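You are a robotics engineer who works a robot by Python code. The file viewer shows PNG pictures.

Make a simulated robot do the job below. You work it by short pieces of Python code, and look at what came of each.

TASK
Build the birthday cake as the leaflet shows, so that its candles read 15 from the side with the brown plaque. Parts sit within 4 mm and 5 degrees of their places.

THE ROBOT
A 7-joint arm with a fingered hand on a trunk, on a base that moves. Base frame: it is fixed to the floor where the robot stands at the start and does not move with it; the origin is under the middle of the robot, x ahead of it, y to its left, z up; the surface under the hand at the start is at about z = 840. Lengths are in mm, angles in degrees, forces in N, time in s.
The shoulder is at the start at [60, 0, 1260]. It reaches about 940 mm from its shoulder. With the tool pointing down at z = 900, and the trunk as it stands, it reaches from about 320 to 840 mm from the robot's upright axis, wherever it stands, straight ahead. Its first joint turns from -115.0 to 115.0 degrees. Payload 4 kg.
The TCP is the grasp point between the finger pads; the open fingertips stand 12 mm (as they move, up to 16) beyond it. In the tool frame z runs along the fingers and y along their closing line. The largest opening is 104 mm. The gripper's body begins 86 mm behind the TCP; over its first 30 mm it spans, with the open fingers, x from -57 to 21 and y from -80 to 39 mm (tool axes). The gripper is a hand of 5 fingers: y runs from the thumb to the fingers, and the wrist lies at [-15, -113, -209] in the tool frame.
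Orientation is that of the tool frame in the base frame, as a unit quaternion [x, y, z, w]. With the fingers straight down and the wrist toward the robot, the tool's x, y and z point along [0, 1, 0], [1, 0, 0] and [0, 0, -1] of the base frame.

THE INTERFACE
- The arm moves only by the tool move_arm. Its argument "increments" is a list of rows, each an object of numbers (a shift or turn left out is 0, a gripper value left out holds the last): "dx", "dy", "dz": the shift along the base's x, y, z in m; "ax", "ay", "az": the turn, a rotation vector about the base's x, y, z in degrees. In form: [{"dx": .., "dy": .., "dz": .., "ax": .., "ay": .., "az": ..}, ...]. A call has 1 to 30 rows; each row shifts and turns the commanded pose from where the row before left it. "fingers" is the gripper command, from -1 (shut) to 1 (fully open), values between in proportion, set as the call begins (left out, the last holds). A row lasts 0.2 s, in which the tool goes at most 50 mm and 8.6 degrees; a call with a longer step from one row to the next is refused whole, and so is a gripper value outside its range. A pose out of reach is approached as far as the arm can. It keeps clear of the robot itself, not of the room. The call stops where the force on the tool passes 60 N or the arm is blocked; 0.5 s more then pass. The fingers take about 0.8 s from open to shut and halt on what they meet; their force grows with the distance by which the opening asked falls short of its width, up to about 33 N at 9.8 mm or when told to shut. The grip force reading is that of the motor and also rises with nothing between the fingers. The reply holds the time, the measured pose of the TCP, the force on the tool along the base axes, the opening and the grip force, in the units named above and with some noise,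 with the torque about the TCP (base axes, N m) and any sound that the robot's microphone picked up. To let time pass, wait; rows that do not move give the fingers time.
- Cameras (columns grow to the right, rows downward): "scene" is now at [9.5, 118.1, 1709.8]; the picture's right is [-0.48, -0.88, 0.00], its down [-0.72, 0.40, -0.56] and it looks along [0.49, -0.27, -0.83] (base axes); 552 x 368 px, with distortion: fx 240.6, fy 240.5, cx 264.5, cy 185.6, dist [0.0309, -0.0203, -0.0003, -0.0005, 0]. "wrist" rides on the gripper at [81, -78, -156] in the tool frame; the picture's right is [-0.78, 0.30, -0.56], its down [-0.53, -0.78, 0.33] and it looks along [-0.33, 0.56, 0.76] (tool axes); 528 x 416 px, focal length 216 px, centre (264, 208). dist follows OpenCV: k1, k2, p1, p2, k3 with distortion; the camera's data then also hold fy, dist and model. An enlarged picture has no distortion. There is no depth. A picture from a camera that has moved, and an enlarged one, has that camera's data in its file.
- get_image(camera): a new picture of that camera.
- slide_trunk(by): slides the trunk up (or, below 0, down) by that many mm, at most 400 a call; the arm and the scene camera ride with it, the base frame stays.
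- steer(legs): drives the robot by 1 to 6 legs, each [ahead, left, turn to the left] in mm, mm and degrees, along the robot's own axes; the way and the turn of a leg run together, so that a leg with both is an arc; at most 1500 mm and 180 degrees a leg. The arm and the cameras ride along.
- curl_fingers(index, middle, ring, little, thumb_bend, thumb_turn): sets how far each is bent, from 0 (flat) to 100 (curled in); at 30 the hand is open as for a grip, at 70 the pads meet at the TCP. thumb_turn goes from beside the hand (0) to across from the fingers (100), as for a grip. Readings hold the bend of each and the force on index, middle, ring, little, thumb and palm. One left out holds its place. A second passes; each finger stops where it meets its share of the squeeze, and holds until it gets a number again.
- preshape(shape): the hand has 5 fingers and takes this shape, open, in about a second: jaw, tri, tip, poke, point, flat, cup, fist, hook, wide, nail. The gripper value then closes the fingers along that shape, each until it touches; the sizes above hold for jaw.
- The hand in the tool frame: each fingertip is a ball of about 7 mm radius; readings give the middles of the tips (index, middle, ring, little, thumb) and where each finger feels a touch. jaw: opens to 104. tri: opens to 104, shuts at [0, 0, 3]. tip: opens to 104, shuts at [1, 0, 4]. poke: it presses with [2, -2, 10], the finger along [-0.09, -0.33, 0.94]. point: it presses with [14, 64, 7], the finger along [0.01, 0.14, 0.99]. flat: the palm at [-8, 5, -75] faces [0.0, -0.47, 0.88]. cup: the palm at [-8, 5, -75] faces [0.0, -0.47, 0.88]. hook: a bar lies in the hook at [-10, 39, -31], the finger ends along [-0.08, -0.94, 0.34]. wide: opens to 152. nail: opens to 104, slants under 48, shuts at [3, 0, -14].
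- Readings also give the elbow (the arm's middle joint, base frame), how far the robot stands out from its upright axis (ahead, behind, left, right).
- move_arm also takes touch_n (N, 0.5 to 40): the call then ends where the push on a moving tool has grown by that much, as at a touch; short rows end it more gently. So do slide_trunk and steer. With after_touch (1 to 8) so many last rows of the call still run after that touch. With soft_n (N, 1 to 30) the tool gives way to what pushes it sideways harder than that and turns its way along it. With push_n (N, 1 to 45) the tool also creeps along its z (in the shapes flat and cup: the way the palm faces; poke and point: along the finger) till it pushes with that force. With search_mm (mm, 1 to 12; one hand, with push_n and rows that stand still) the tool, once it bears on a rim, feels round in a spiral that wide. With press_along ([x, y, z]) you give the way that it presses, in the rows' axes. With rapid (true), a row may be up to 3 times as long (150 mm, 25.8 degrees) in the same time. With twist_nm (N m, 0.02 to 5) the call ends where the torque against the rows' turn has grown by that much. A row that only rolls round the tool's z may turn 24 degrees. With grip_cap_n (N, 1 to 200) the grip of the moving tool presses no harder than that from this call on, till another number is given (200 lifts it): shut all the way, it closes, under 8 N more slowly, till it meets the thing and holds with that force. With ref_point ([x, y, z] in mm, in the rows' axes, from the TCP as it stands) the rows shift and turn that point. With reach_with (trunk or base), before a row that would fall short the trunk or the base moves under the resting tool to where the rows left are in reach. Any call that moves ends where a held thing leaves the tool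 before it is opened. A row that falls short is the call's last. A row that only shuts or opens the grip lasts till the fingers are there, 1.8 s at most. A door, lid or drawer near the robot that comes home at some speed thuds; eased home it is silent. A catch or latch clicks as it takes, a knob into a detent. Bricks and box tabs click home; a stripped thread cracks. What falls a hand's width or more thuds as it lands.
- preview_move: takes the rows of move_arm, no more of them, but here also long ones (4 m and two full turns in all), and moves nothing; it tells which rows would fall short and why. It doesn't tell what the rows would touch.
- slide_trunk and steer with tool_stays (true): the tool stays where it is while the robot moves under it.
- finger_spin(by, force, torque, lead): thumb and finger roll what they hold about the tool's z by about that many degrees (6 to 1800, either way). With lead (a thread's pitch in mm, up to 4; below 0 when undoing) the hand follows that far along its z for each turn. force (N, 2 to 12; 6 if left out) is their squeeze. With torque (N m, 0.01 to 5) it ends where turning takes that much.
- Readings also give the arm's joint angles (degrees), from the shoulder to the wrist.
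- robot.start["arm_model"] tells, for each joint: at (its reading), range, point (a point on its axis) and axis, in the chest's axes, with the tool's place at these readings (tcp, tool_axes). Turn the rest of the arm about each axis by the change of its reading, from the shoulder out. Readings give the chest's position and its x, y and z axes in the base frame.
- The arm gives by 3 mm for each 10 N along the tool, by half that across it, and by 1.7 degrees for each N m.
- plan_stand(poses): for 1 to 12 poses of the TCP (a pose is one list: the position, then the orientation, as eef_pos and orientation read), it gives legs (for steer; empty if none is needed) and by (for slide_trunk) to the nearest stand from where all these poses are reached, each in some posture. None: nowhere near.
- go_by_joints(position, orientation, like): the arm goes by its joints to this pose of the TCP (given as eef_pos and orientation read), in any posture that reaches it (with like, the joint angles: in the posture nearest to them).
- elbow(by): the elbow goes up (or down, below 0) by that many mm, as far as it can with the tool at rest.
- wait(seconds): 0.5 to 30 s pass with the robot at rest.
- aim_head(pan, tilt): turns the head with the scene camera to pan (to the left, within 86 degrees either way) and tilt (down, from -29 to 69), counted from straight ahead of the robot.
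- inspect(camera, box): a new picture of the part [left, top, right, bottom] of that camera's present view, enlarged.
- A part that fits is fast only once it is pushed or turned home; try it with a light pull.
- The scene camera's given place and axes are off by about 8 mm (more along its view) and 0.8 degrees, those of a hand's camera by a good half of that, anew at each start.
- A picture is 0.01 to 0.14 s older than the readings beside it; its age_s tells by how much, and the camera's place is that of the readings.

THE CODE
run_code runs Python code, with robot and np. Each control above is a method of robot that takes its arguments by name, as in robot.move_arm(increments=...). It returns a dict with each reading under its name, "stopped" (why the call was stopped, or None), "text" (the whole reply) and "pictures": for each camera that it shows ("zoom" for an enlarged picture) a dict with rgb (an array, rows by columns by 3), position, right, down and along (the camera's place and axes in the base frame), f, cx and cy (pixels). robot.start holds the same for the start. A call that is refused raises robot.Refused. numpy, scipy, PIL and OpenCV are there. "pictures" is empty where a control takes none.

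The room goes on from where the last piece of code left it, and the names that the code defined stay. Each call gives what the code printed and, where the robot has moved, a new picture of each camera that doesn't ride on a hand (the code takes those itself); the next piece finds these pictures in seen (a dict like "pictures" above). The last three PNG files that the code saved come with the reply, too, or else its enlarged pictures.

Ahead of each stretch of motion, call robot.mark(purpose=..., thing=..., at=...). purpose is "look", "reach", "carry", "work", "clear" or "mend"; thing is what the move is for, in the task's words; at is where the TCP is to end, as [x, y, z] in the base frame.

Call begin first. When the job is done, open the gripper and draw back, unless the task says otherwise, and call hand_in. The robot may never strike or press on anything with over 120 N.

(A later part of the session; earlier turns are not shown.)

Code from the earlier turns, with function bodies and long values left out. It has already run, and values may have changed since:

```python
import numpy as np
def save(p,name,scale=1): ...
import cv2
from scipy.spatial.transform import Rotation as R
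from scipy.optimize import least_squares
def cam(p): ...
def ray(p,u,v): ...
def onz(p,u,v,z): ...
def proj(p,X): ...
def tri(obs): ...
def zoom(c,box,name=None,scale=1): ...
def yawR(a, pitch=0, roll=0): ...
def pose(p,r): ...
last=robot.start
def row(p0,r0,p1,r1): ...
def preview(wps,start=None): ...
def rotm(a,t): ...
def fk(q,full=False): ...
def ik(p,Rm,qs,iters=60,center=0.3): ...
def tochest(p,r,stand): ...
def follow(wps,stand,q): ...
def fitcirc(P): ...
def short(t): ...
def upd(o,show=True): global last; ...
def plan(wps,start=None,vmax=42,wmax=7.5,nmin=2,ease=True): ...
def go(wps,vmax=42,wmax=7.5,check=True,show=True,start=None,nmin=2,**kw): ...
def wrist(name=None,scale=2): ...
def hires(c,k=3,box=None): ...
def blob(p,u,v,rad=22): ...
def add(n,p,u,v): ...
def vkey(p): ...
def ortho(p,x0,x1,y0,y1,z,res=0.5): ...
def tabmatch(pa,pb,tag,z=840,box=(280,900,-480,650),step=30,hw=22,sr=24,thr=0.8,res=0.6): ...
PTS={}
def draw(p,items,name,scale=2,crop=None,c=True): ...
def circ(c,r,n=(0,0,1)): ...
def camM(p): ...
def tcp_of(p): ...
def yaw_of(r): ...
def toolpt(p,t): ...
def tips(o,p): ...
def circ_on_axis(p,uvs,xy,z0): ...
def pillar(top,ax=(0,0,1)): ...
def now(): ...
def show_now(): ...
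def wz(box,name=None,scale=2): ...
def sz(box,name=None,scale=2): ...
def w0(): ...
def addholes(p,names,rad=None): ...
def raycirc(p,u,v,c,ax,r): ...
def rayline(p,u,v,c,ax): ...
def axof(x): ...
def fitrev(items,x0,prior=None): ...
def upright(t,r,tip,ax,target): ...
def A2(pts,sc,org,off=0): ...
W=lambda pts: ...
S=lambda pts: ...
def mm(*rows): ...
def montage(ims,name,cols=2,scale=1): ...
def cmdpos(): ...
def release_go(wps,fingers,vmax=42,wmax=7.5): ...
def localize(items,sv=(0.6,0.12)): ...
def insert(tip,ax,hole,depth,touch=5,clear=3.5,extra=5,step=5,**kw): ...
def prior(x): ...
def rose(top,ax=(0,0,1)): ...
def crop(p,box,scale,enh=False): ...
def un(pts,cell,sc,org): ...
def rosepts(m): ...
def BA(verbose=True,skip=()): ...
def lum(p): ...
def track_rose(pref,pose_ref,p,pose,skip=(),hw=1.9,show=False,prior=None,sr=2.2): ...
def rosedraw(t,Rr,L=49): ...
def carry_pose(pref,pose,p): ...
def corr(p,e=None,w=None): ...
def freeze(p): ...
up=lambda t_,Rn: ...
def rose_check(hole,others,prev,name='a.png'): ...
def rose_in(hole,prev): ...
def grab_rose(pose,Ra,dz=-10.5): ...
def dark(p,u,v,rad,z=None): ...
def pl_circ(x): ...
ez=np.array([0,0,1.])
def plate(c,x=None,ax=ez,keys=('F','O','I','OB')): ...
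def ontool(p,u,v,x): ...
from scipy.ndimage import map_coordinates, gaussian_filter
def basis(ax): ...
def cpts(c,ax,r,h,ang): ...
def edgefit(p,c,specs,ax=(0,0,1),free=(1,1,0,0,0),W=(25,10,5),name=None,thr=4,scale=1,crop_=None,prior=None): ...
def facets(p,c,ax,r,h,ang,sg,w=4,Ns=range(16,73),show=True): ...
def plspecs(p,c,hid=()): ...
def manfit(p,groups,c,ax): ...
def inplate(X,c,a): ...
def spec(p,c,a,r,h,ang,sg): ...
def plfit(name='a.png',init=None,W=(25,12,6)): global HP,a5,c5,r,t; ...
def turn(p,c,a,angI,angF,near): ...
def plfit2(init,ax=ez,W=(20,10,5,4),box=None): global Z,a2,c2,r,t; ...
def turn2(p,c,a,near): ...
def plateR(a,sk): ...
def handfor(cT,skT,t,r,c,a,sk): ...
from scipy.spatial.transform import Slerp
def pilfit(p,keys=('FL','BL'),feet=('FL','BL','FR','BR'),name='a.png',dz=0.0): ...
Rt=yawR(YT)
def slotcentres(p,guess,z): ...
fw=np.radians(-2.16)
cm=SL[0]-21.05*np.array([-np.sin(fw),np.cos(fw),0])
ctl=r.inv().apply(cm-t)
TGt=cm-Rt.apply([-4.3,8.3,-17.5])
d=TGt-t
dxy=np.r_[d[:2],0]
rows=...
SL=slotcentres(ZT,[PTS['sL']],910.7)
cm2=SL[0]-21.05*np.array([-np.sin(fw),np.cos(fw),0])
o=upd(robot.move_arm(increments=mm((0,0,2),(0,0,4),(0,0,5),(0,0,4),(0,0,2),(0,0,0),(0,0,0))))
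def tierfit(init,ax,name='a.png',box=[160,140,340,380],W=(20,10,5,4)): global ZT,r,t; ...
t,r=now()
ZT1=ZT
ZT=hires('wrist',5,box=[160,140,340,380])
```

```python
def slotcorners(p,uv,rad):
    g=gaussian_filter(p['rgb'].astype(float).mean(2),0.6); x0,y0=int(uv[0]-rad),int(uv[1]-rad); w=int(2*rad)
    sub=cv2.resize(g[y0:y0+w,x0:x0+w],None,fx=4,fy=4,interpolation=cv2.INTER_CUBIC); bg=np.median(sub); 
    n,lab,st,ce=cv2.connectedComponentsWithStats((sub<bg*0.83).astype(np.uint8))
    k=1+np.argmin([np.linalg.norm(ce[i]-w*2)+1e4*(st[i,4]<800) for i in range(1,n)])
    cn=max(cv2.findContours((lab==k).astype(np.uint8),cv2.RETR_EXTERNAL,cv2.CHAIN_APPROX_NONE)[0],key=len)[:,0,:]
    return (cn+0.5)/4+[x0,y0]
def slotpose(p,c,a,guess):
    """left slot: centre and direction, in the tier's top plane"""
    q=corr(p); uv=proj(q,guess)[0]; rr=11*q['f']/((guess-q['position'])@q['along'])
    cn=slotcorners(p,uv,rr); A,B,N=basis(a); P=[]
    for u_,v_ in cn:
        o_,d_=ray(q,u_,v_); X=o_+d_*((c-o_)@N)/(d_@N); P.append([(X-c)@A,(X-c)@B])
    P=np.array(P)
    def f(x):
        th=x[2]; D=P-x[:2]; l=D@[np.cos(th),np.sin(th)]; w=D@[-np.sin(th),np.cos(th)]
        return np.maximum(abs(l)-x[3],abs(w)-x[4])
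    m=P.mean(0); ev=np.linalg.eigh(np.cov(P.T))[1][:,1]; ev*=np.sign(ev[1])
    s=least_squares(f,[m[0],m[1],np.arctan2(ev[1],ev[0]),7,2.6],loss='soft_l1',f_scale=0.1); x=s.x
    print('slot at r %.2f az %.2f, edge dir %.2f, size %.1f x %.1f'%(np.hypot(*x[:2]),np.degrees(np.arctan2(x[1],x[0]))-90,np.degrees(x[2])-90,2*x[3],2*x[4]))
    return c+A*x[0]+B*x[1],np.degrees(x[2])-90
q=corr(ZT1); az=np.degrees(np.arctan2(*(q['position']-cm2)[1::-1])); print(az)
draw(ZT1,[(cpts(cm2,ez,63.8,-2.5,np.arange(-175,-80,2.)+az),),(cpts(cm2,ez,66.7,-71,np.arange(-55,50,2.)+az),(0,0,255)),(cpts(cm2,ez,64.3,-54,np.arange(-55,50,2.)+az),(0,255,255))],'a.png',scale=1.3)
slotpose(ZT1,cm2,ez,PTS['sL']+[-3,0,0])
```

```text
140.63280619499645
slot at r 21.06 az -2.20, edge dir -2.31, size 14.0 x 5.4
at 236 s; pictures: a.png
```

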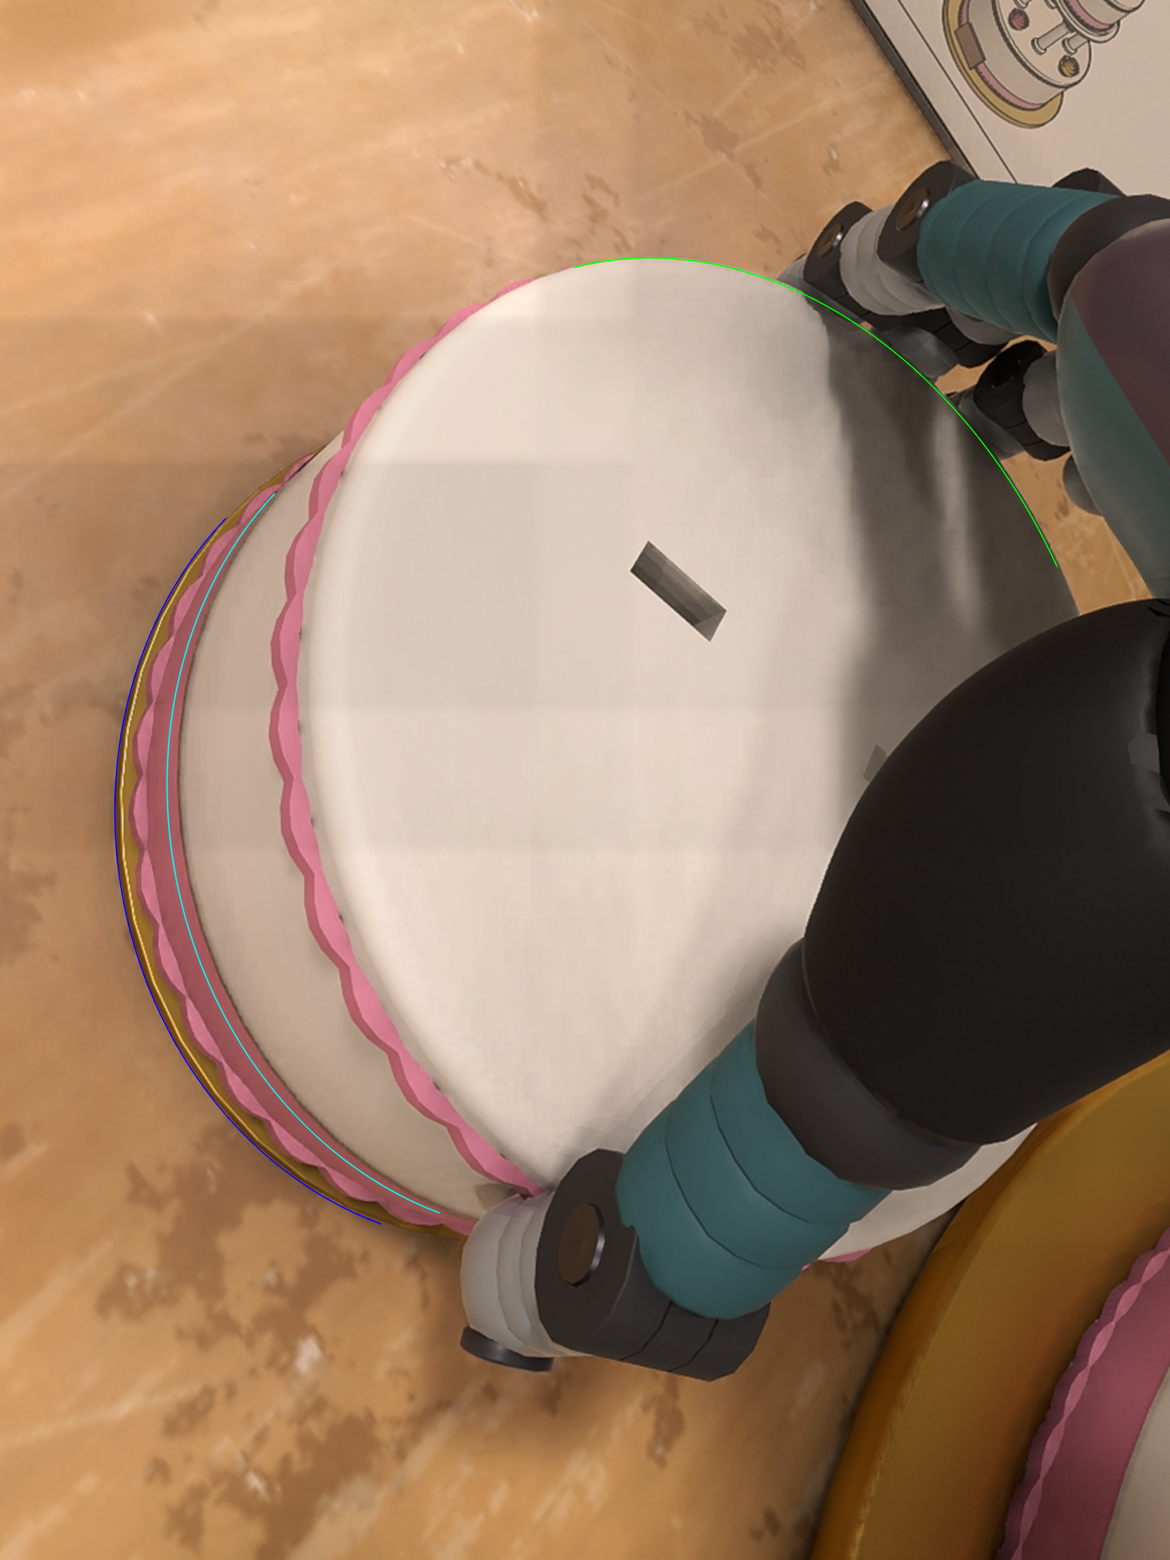

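```python
A_=lambda a,b:np.arange(a,b,1.5)+az
cr,_=edgefit(ZT1,cm2+[0,0,-49],[(64.3,0,A_(-52,48),1)],free=(0,0,1,0,0),W=(8,4,3),thr=2); HR=cr[2]-cm2[2]
cg_,_=edgefit(ZT1,cm2+[0,0,-70],[(66.3,0,A_(-52,48),1)],free=(0,0,1,0,0),W=(2.5,2),thr=2); print(HR,cg_[2]-cm2[2])
def tierfit(init,ax,name='a.png',box=[160,140,340,380],W=(15,8,4,3),p=None,fwd=None):
    global ZT,t,r,cT,aT,fT
    if p is None: t,r=now(); ZT=hires('wrist',5,box=box); p=ZT
    q=corr(p); az=np.degrees(np.arctan2(*(q['position']-init)[1::-1])); A=lambda a,b:np.arange(a,b,1.5)+az
    sp=[(63.8,-2.5,np.r_[A(-182,-150),A(-118,-85),A(72,92)],0),(64.3,HR,A(-52,48),1)]
    cT,aT=edgefit(p,init,sp,ax=ax,free=(1,1,1,1,1),W=W,name=name,scale=1.3,thr=2,prior=(5,5,5,.05,.05))
    print('tier in tool',r.inv().apply(cT-t),'axis in tool',np.degrees(r.inv().apply(aT)[:2]))
    if fwd is not None:
        a_=np.radians(fwd+90); _,fT=slotpose(p,cT,aT,cpts(cT,aT,21.05,0,np.array([fwd+90]))[0])
tierfit(cm2,ez,p=ZT1,fwd=-2.2,name=None)
t,r=now()
tierfit(t+r.apply([-3.9,0.2,-14.5]),r.apply([0,0,-1]),fwd=-2.2)
```

```text
fit c [603.28 181.24 863.07] tilt deg [0. 0.] n 65 med res 0.53
fit c [603.28 181.24 840.95] tilt deg [0. 0.] n 64 med res 0.25
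-47.629865745881375 -69.74653415124749
fit c [602.93 181.42 910.5 ] tilt deg [-0.88  0.27] n 122 med res 0.25
tier in tool [-2.49  4.65 -2.14] axis in tool [ 0.37 -1.02]
slot at r 20.80 az -3.70, edge dir -2.46, size 14.0 x 5.3
fit c [598.54 179.46 922.19] tilt deg [1.08 1.88] n 121 med res 0.28
tier in tool [ -3.84  -0.01 -13.82] axis in tool [1.7  1.14]
slot at r 20.79 az -3.80, edge dir -2.25, size 14.0 x 5.3
at 236 s; pictures: a.png
```

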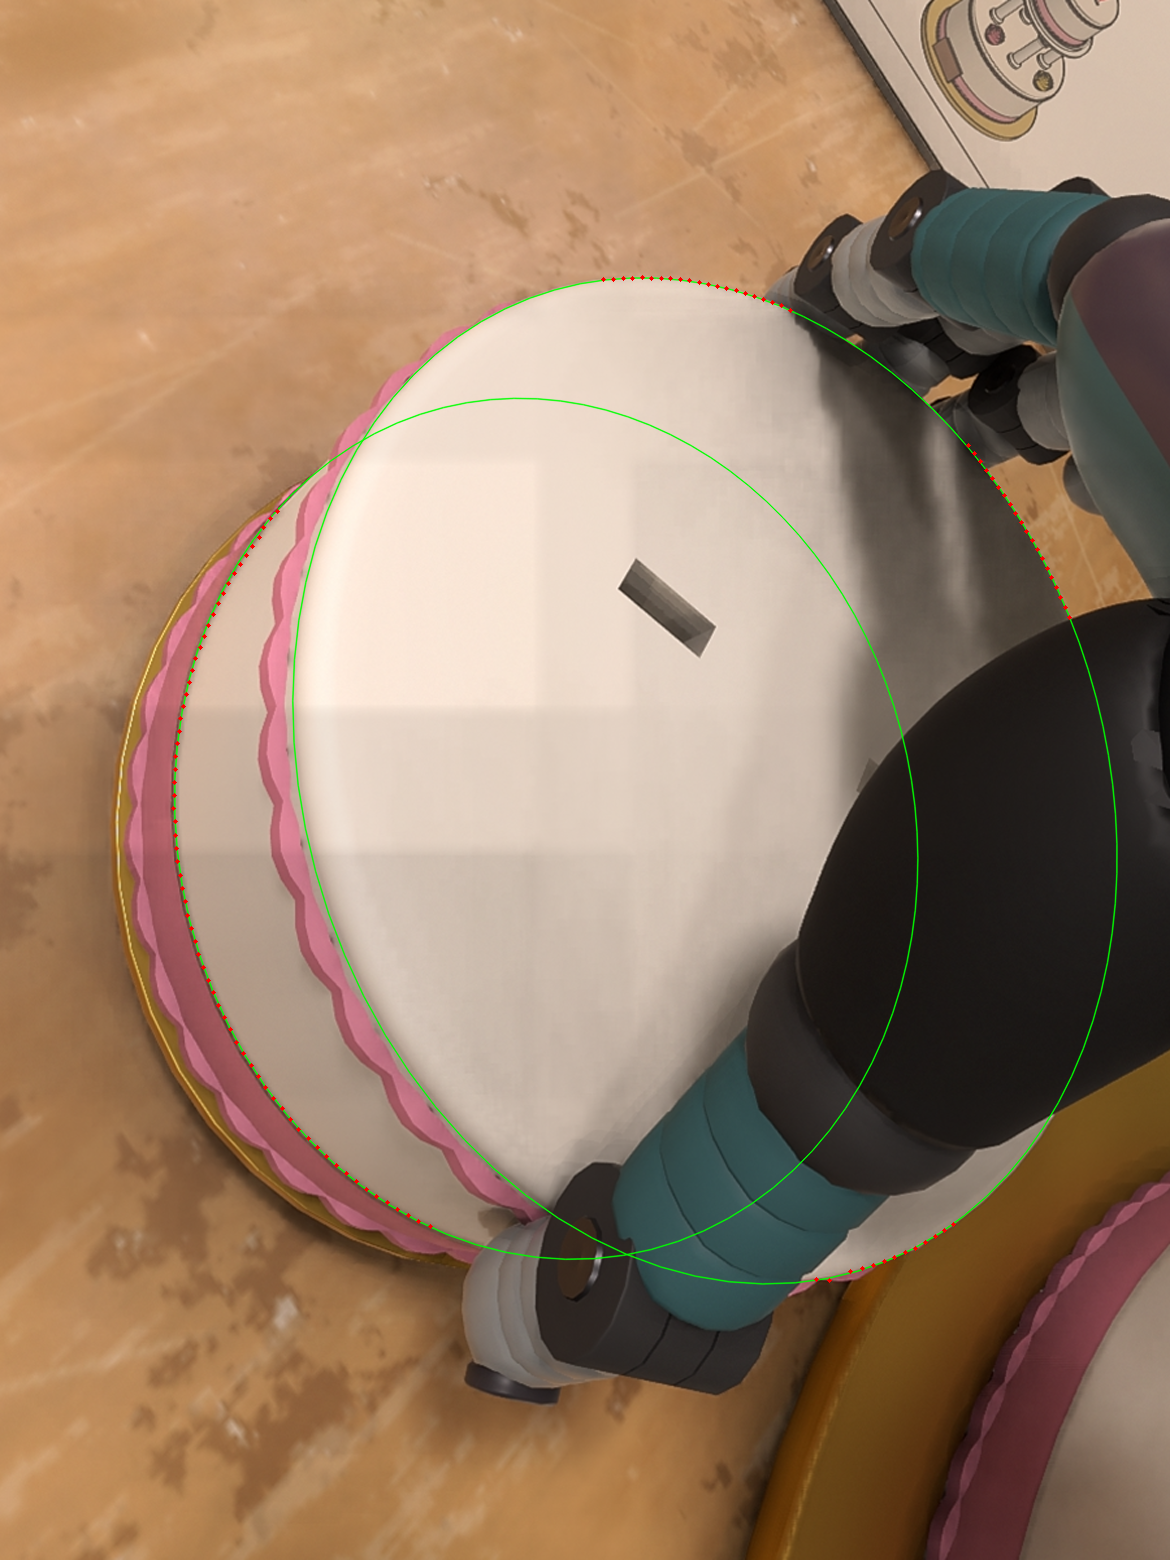

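```python
ctT=r.inv().apply(cT-t); atT=r.inv().apply(aT)
o=upd(robot.move_arm(increments=mm((0,0,2),(0,0,4),(0,0,5),(0,0,5),(0,0,4),(0,0,2),(0,0,1)),grip_cap_n=26))
print(o['fingertips'])
t,r=now(); tierfit(t+r.apply(ctT),r.apply(atT),fwd=-2.2)
```

```text
t 238.0 stop None pos [598.6, 183.9, 933.0] yaw 7.8 z-axis [-0.  0. -1.] F [-0.1, 0.0, -4.9] T [0.05, -0.01, 0.01] w 121.1 gf 25.8 ff [16.2, 10.4, 2.4, 0.0, 29.4, 0.0] q [  5.  62.  33.  96.  60. -29. -72.]
    touch [[6.8, 64.0, -10.2], [-12.3, 64.2, -1.4], [-26.0, 61.1, -6.7], None, [0.8, -61.6, -16.6]]
[[7.3, 68.8, -4.7], [-10.9, 68.5, -1.6], [-27.4, 66.1, -2.8], [-43.8, 58.0, -19.6], [1.6, -67.7, -3.5]]
fit c [600.28 179.87 946.68] tilt deg [1.43 0.88] n 115 med res 0.25
tier in tool [ -3.36   0.65 -13.28] axis in tool [0.68 1.47]
slot at r 20.87 az -4.27, edge dir -2.66, size 14.0 x 5.3
at 238 s; pictures: scene, a.png
```

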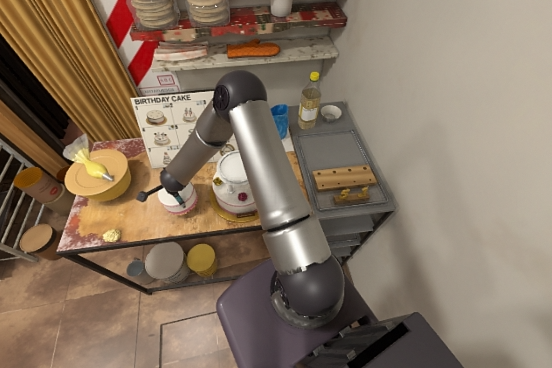

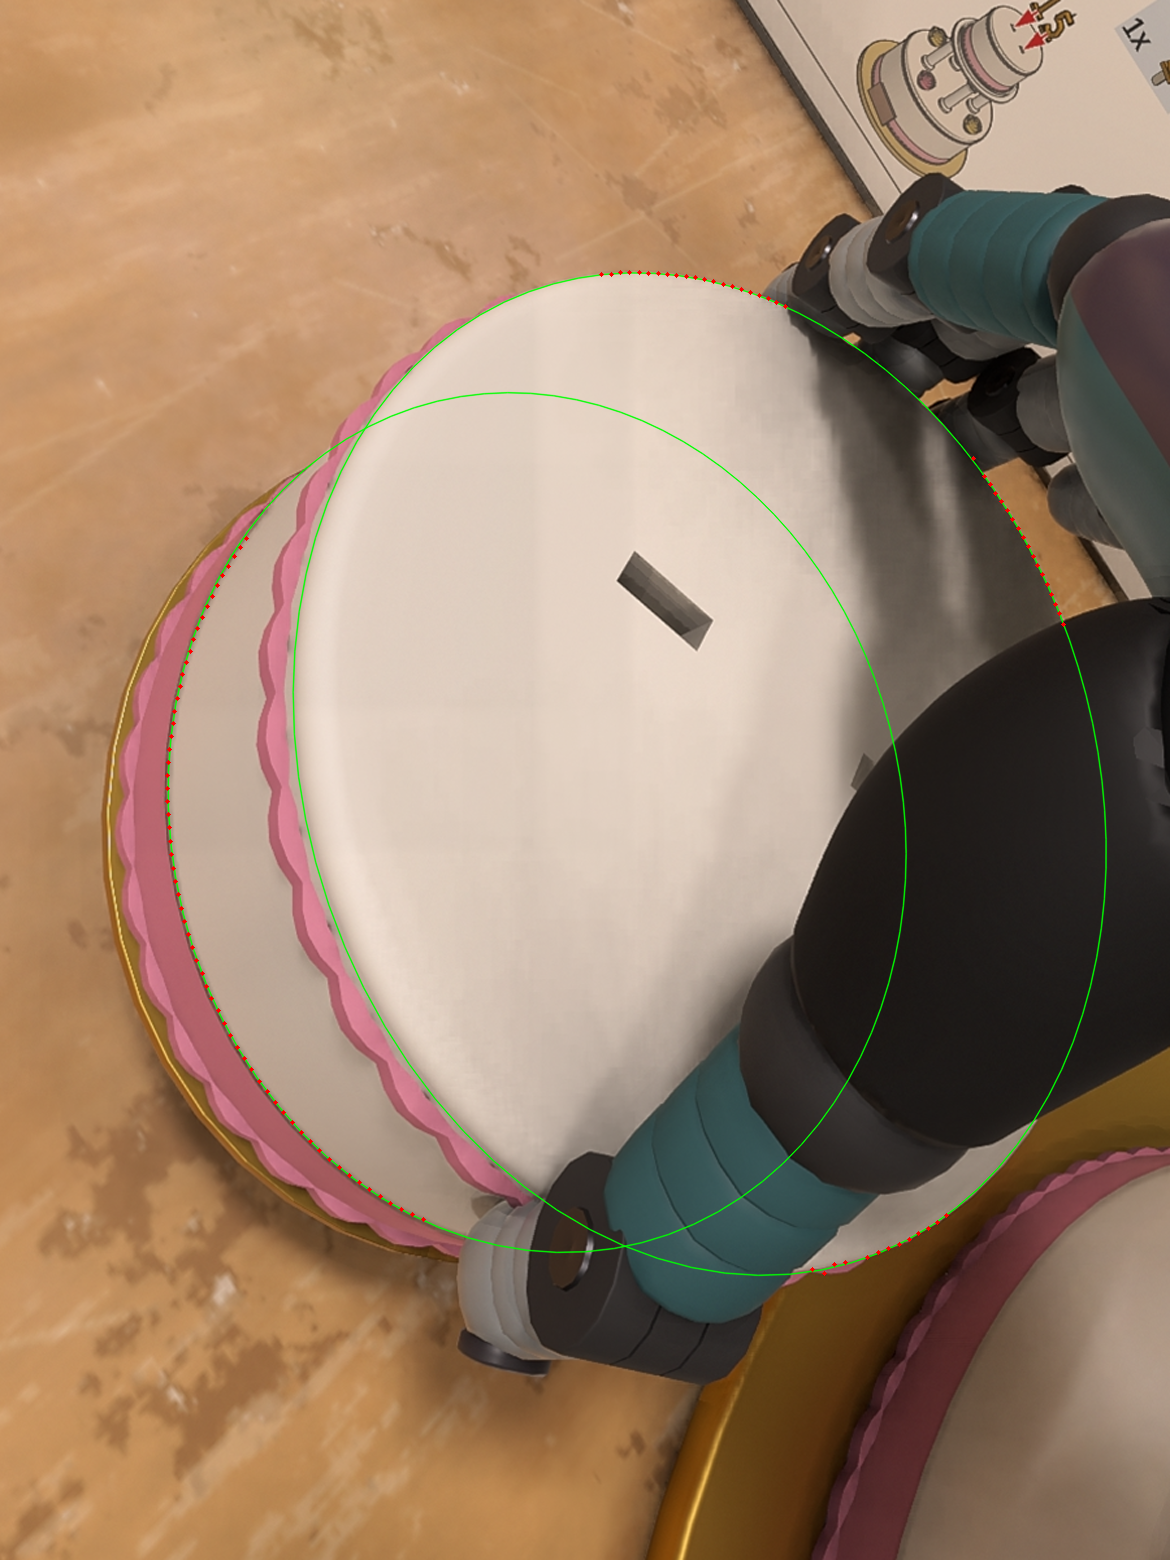

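```python
ctT=r.inv().apply(cT-t); atT=r.inv().apply(aT)
tE,rE=handfor([531.6,-57.2,1111.5],-19.15,t,r,cT,aT,fT); print(tE)
c=cmdpos(); print(c,t)
sl=Slerp([0,1],R.concatenate([r,rE]))
off=np.array([0,0,1.6])  # the arm sags under the load
wps=[(np.array([592,160,1040.]),sl(0.2)),(np.array([572,95,1112.]),sl(0.55)),(np.array([tE[0]+5,tE[1]+25,1112.]),sl(0.95)),(tE+off,rE)]
robot.mark(purpose='carry',thing='top tier',at=[float(tE[0]),float(tE[1]),float(tE[2])-19])
o=go(wps,vmax=27,wmax=4,start=(c,r))
print(o['fingertips'])
t,r=now(); tierfit(t+r.apply(ctT),r.apply(atT),fwd=-19.15,box=[140,140,340,380])
```

```text
[ 531.83  -53.67 1098.25]
[598.61 184.6  933.81] [599.16 183.11 933.4 ]
t 242.3 stop None pos [532.1, -54.0, 1100.7] yaw -8.8 z-axis [ 0.03  0.01 -1.  ] F [-0.4, -0.4, -5.5] T [-0.01, -0.03, 0.0] w 119.1 gf 26.4 ff [15.5, 10.5, 3.2, 0.0, 29.2, 0.1] q [ 35.  26.  31. 119.  87. -11. -93.]
    touch [[5.6, 64.6, -9.7], [-10.7, 64.0, 0.0], [-25.8, 59.5, -6.3], None, [1.5, -61.3, -16.4]]
[[6.4, 70.5, -3.4], [-11.4, 68.8, 0.1], [-28.1, 64.9, -3.2], [-43.8, 58.0, -19.6], [1.6, -67.7, -3.5]]
fit c [ 530.91  -59.32 1111.43] tilt deg [0.87 0.15] n 120 med res 0.26
tier in tool [ -3.45   0.63 -12.5 ] axis in tool [0.98 2.09]
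slot at r 20.63 az -21.22, edge dir -19.76, size 14.0 x 5.3
at 242 s; pictures: scene, a.png
```

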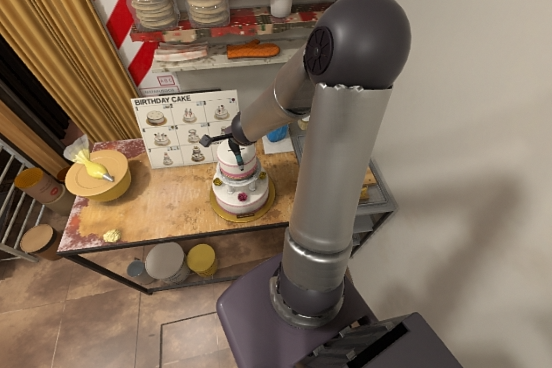

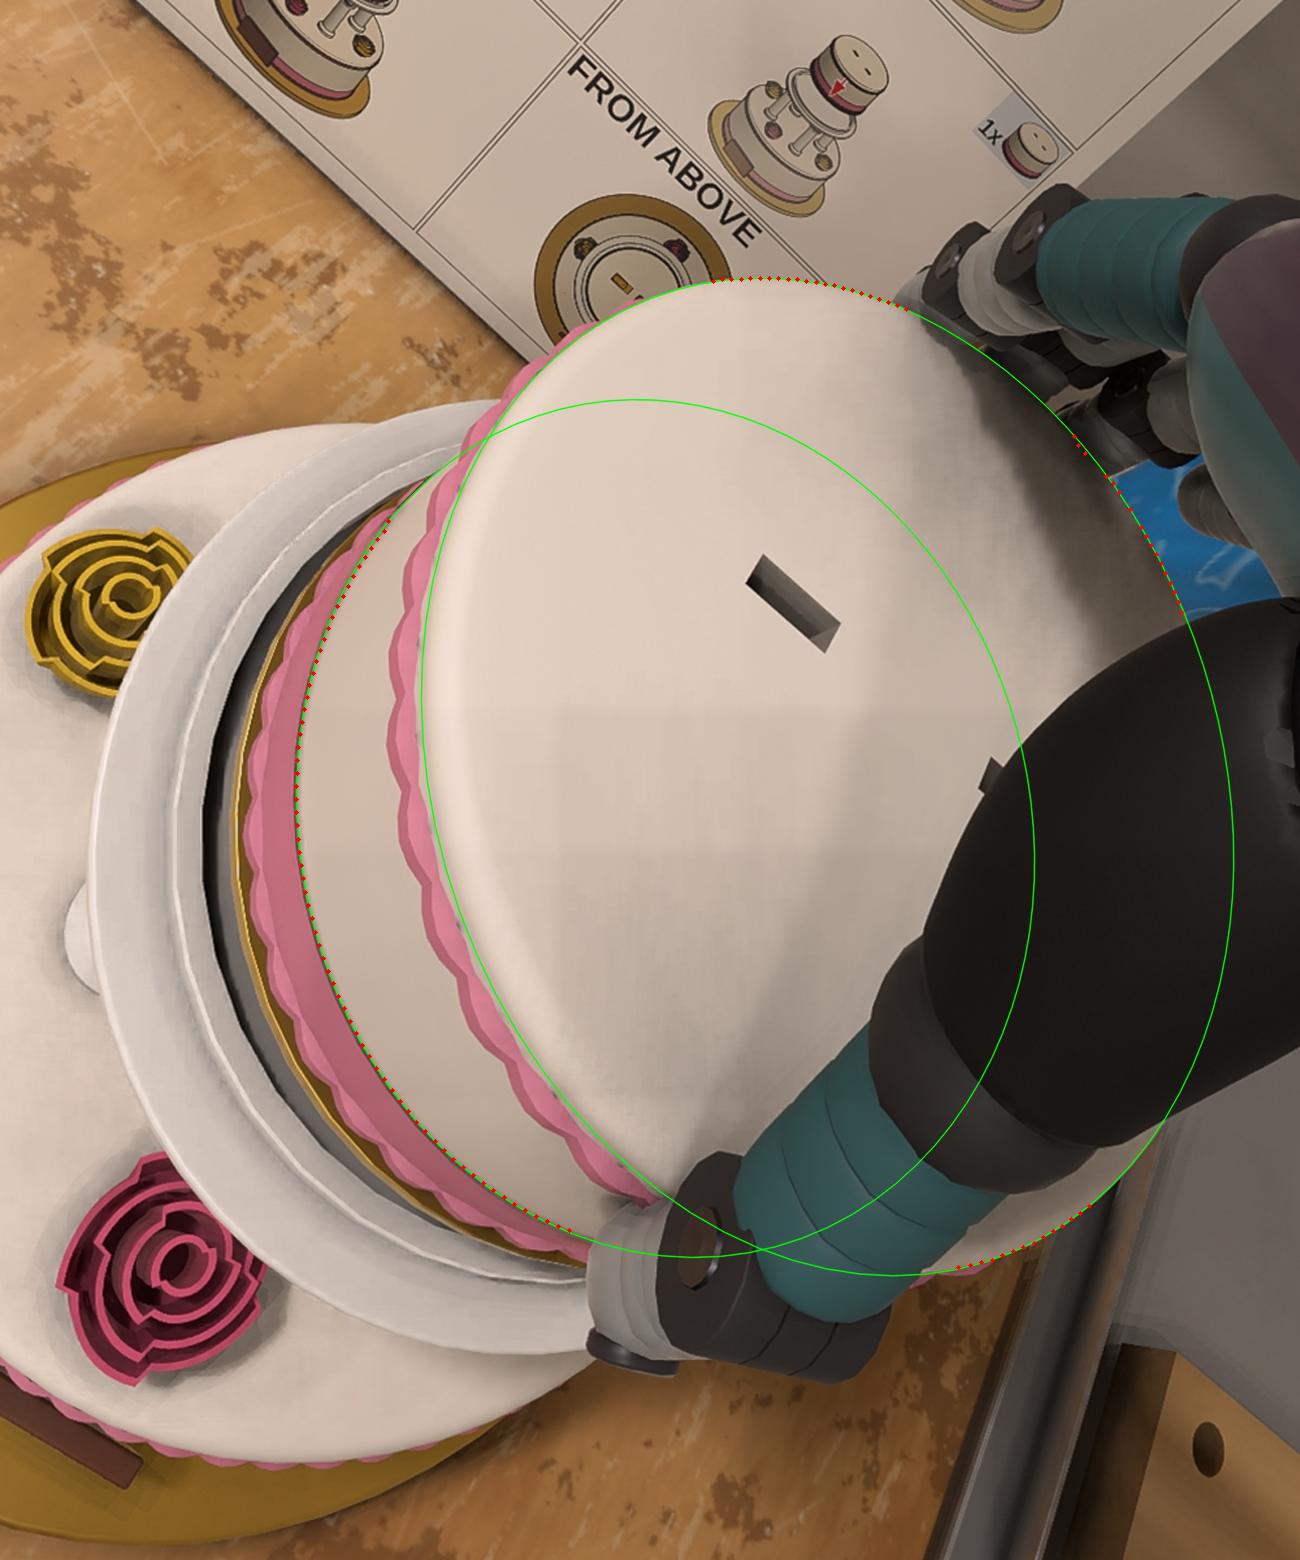

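```python
def plateT(name='b.png'):
    global cP
    q=corr(ZT); c0_=np.array([531.6,-57.2,1019.8]); az=np.degrees(np.arctan2(*(q['position']-c0_)[1::-1])); A=lambda a,b:np.arange(a,b,1.5)+az
    cP,_=edgefit(ZT,c0_,[(67.51,6.64,A(-52,38),-1),(81.8,-2.5,A(-85,45),0)],free=(1,1,1,0,0),W=(12,6,3),thr=2,prior=(5,5,1.0,1,1))
    cB,_=edgefit(ZT,cT-aT*69.75,[(66.3,0,A(-50,38),1)],ax=aT,free=(1,1,0,0,0),W=(3,2.5),thr=2,prior=(2,2,1,1,1))
    bot=cT-aT*71.8
    print('plate',cP,'tier foot',bot,'board',cB,'offset',(bot-cP).round(2),(cB-cP)[:2].round(2))
    draw(ZT,[(circ(cP+[0,0,6.64],67.51),),(circ(cP+[0,0,-2.5],81.8),),(circ(cB,66.3,aT),(0,0,255))],name,scale=1.3)
    return bot
bot=plateT()
SZ=sz([205,125,270,215],'c.png',2.5)
draw(SZ,plate(np.array([531.6,-57.2,1019.8]))+[(circ(bot+aT*2,66.3,aT),(0,0,255)),(circ(cT-aT*2.5,63.8,aT),(0,0,255))],'c.png',scale=3);
```

```text
fit c [ 531.63  -59.06 1017.85] tilt deg [0. 0.] n 139 med res 0.49
fit c [ 529.59  -59.13 1041.69] tilt deg [0.87 0.15] n 41 med res 0.37
plate [ 531.63  -59.06 1017.85] tier foot [ 529.82  -59.51 1039.64] board [ 529.59  -59.13 1041.69] offset [-1.81 -0.45 21.79] [-2.03 -0.07]
at 242 s; pictures: b.png, c.png
```

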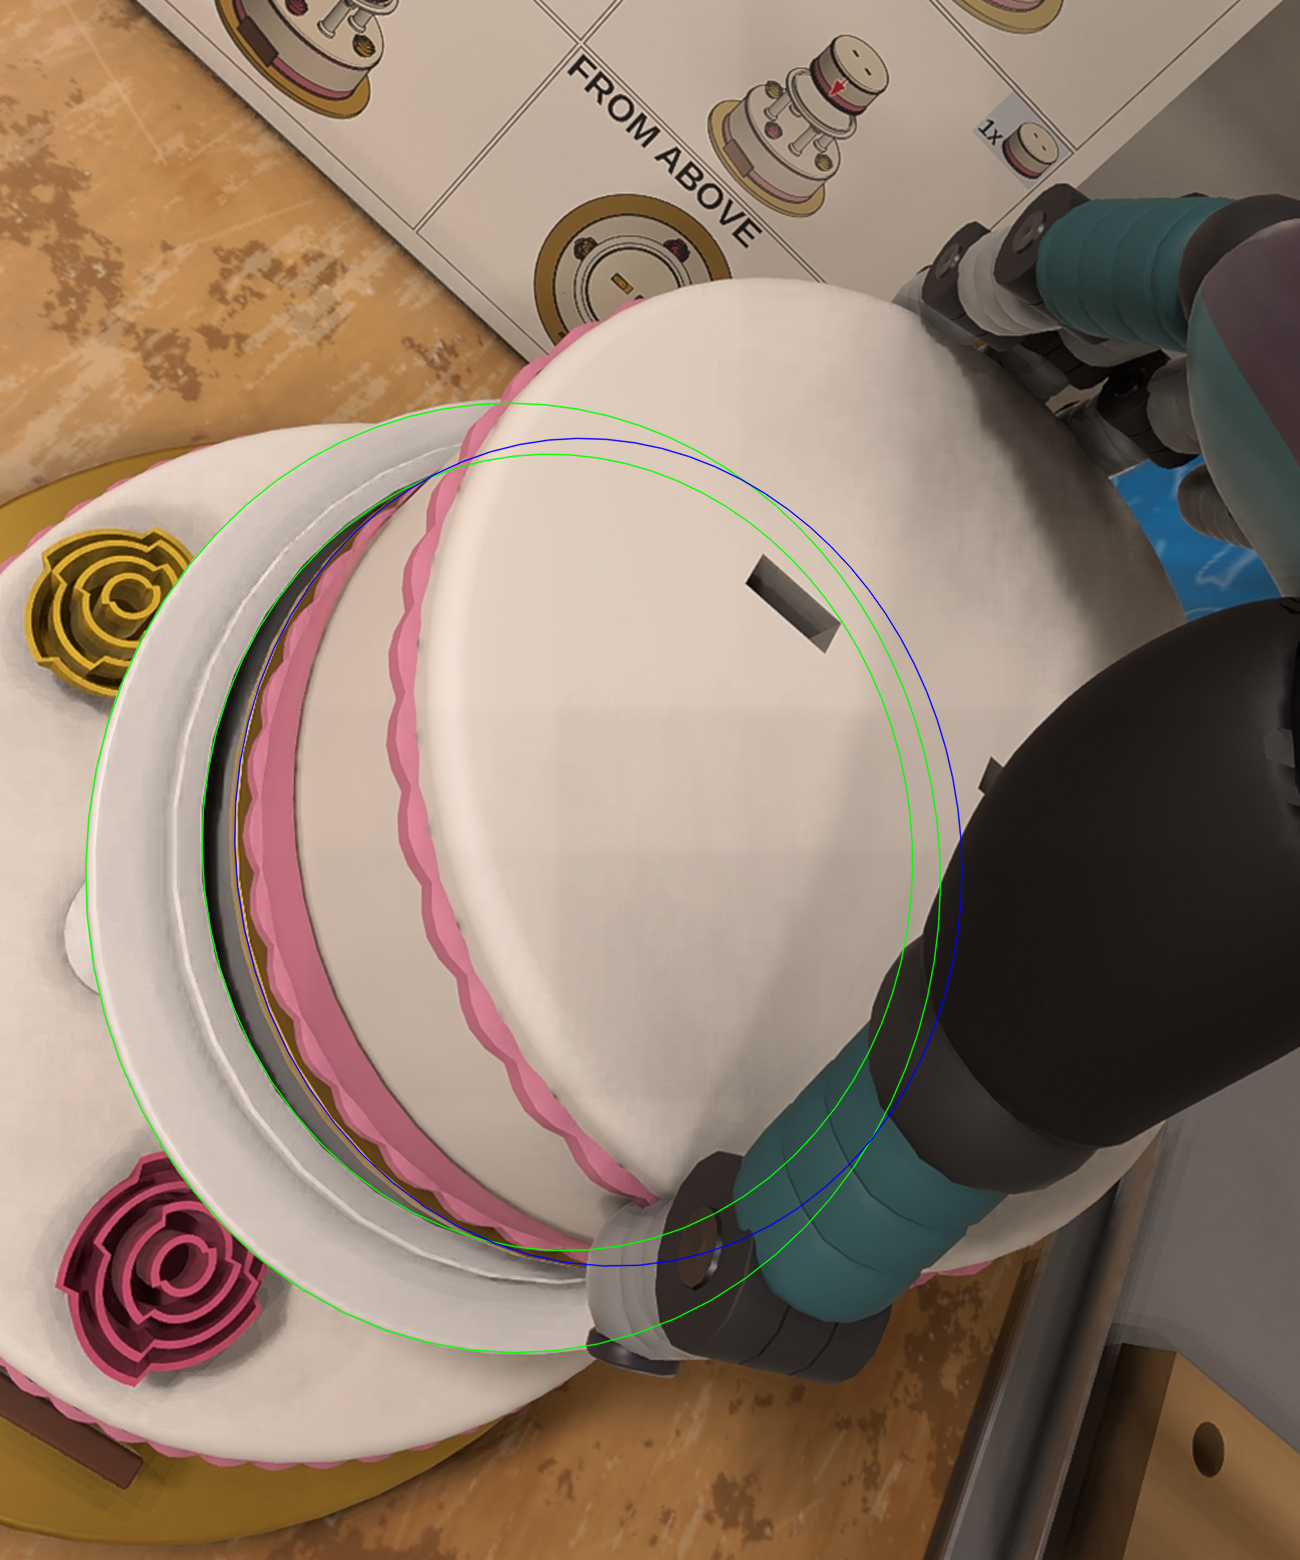

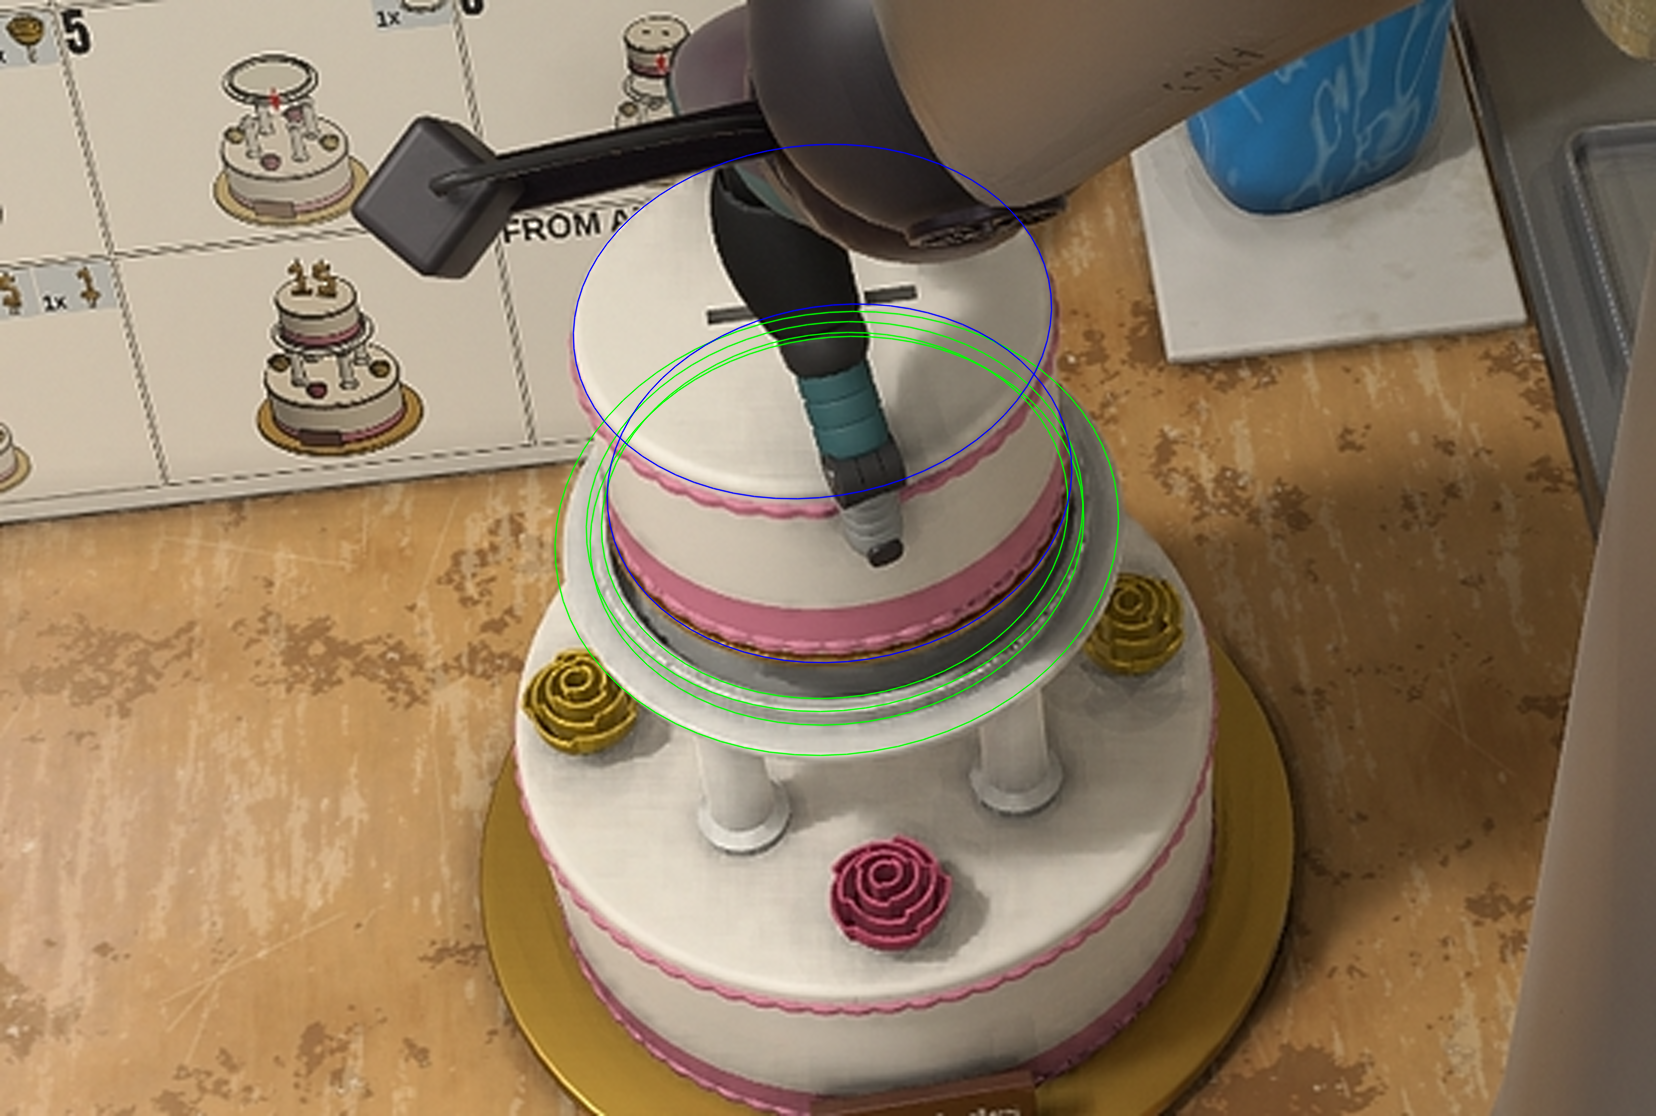

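```python
ctT=r.inv().apply(cT-t); atT=r.inv().apply(aT)
tE,rE=handfor(cP+[0.1,-0.1,6.64+3.5+71.8],-19.15,t,r,cT,aT,fT); print(tE-t)
o=go([(tE,rE)],vmax=5,wmax=0.6,start=(t,r))
t,r=now(); tierfit(t+r.apply(ctT),r.apply(atT),fwd=-19.15,box=[140,140,340,380],name=None)
bot=plateT()
SZ=sz([215,135,260,190],None,2.5)
draw(SZ,plate(cP)+[(circ(bot+aT*2,66.3,aT),(0,0,255))],'c.png',scale=3);
```

```text
[  0.97   0.2  -11.63]
t 243.7 stop None pos [534.6, -51.4, 1088.8] yaw -8.2 z-axis [ 0.04  0.01 -1.  ] F [0.0, -0.4, -6.0] T [0.0, 0.02, -0.02] w 119.2 gf 26.5 ff [15.0, 11.1, 3.3, 0.0, 29.3, 0.0] q [ 38.  29.  34. 119.  71. -13. -79.]
    touch [[6.7, 64.4, -9.5], [-10.5, 63.0, -0.2], [-26.5, 59.9, -5.8], None, [1.1, -61.2, -16.0]]
fit c [ 532.92  -58.17 1101.34] tilt deg [0.04 0.45] n 123 med res 0.24
tier in tool [ -3.49   0.71 -12.58] axis in tool [1.21 2.14]
slot at r 20.61 az -20.51, edge dir -19.26, size 14.0 x 5.3
fit c [ 531.49  -58.9  1020.02] tilt deg [0. 0.] n 129 med res 0.45
fit c [ 532.54  -58.4  1031.6 ] tilt deg [0.04 0.45] n 44 med res 0.31
plate [ 531.49  -58.9  1020.02] tier foot [ 532.87  -58.73 1029.55] board [ 532.54  -58.4  1031.6 ] offset [1.39 0.17 9.53] [1.06 0.49]
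at 244 s; pictures: scene, b.png, c.png
```

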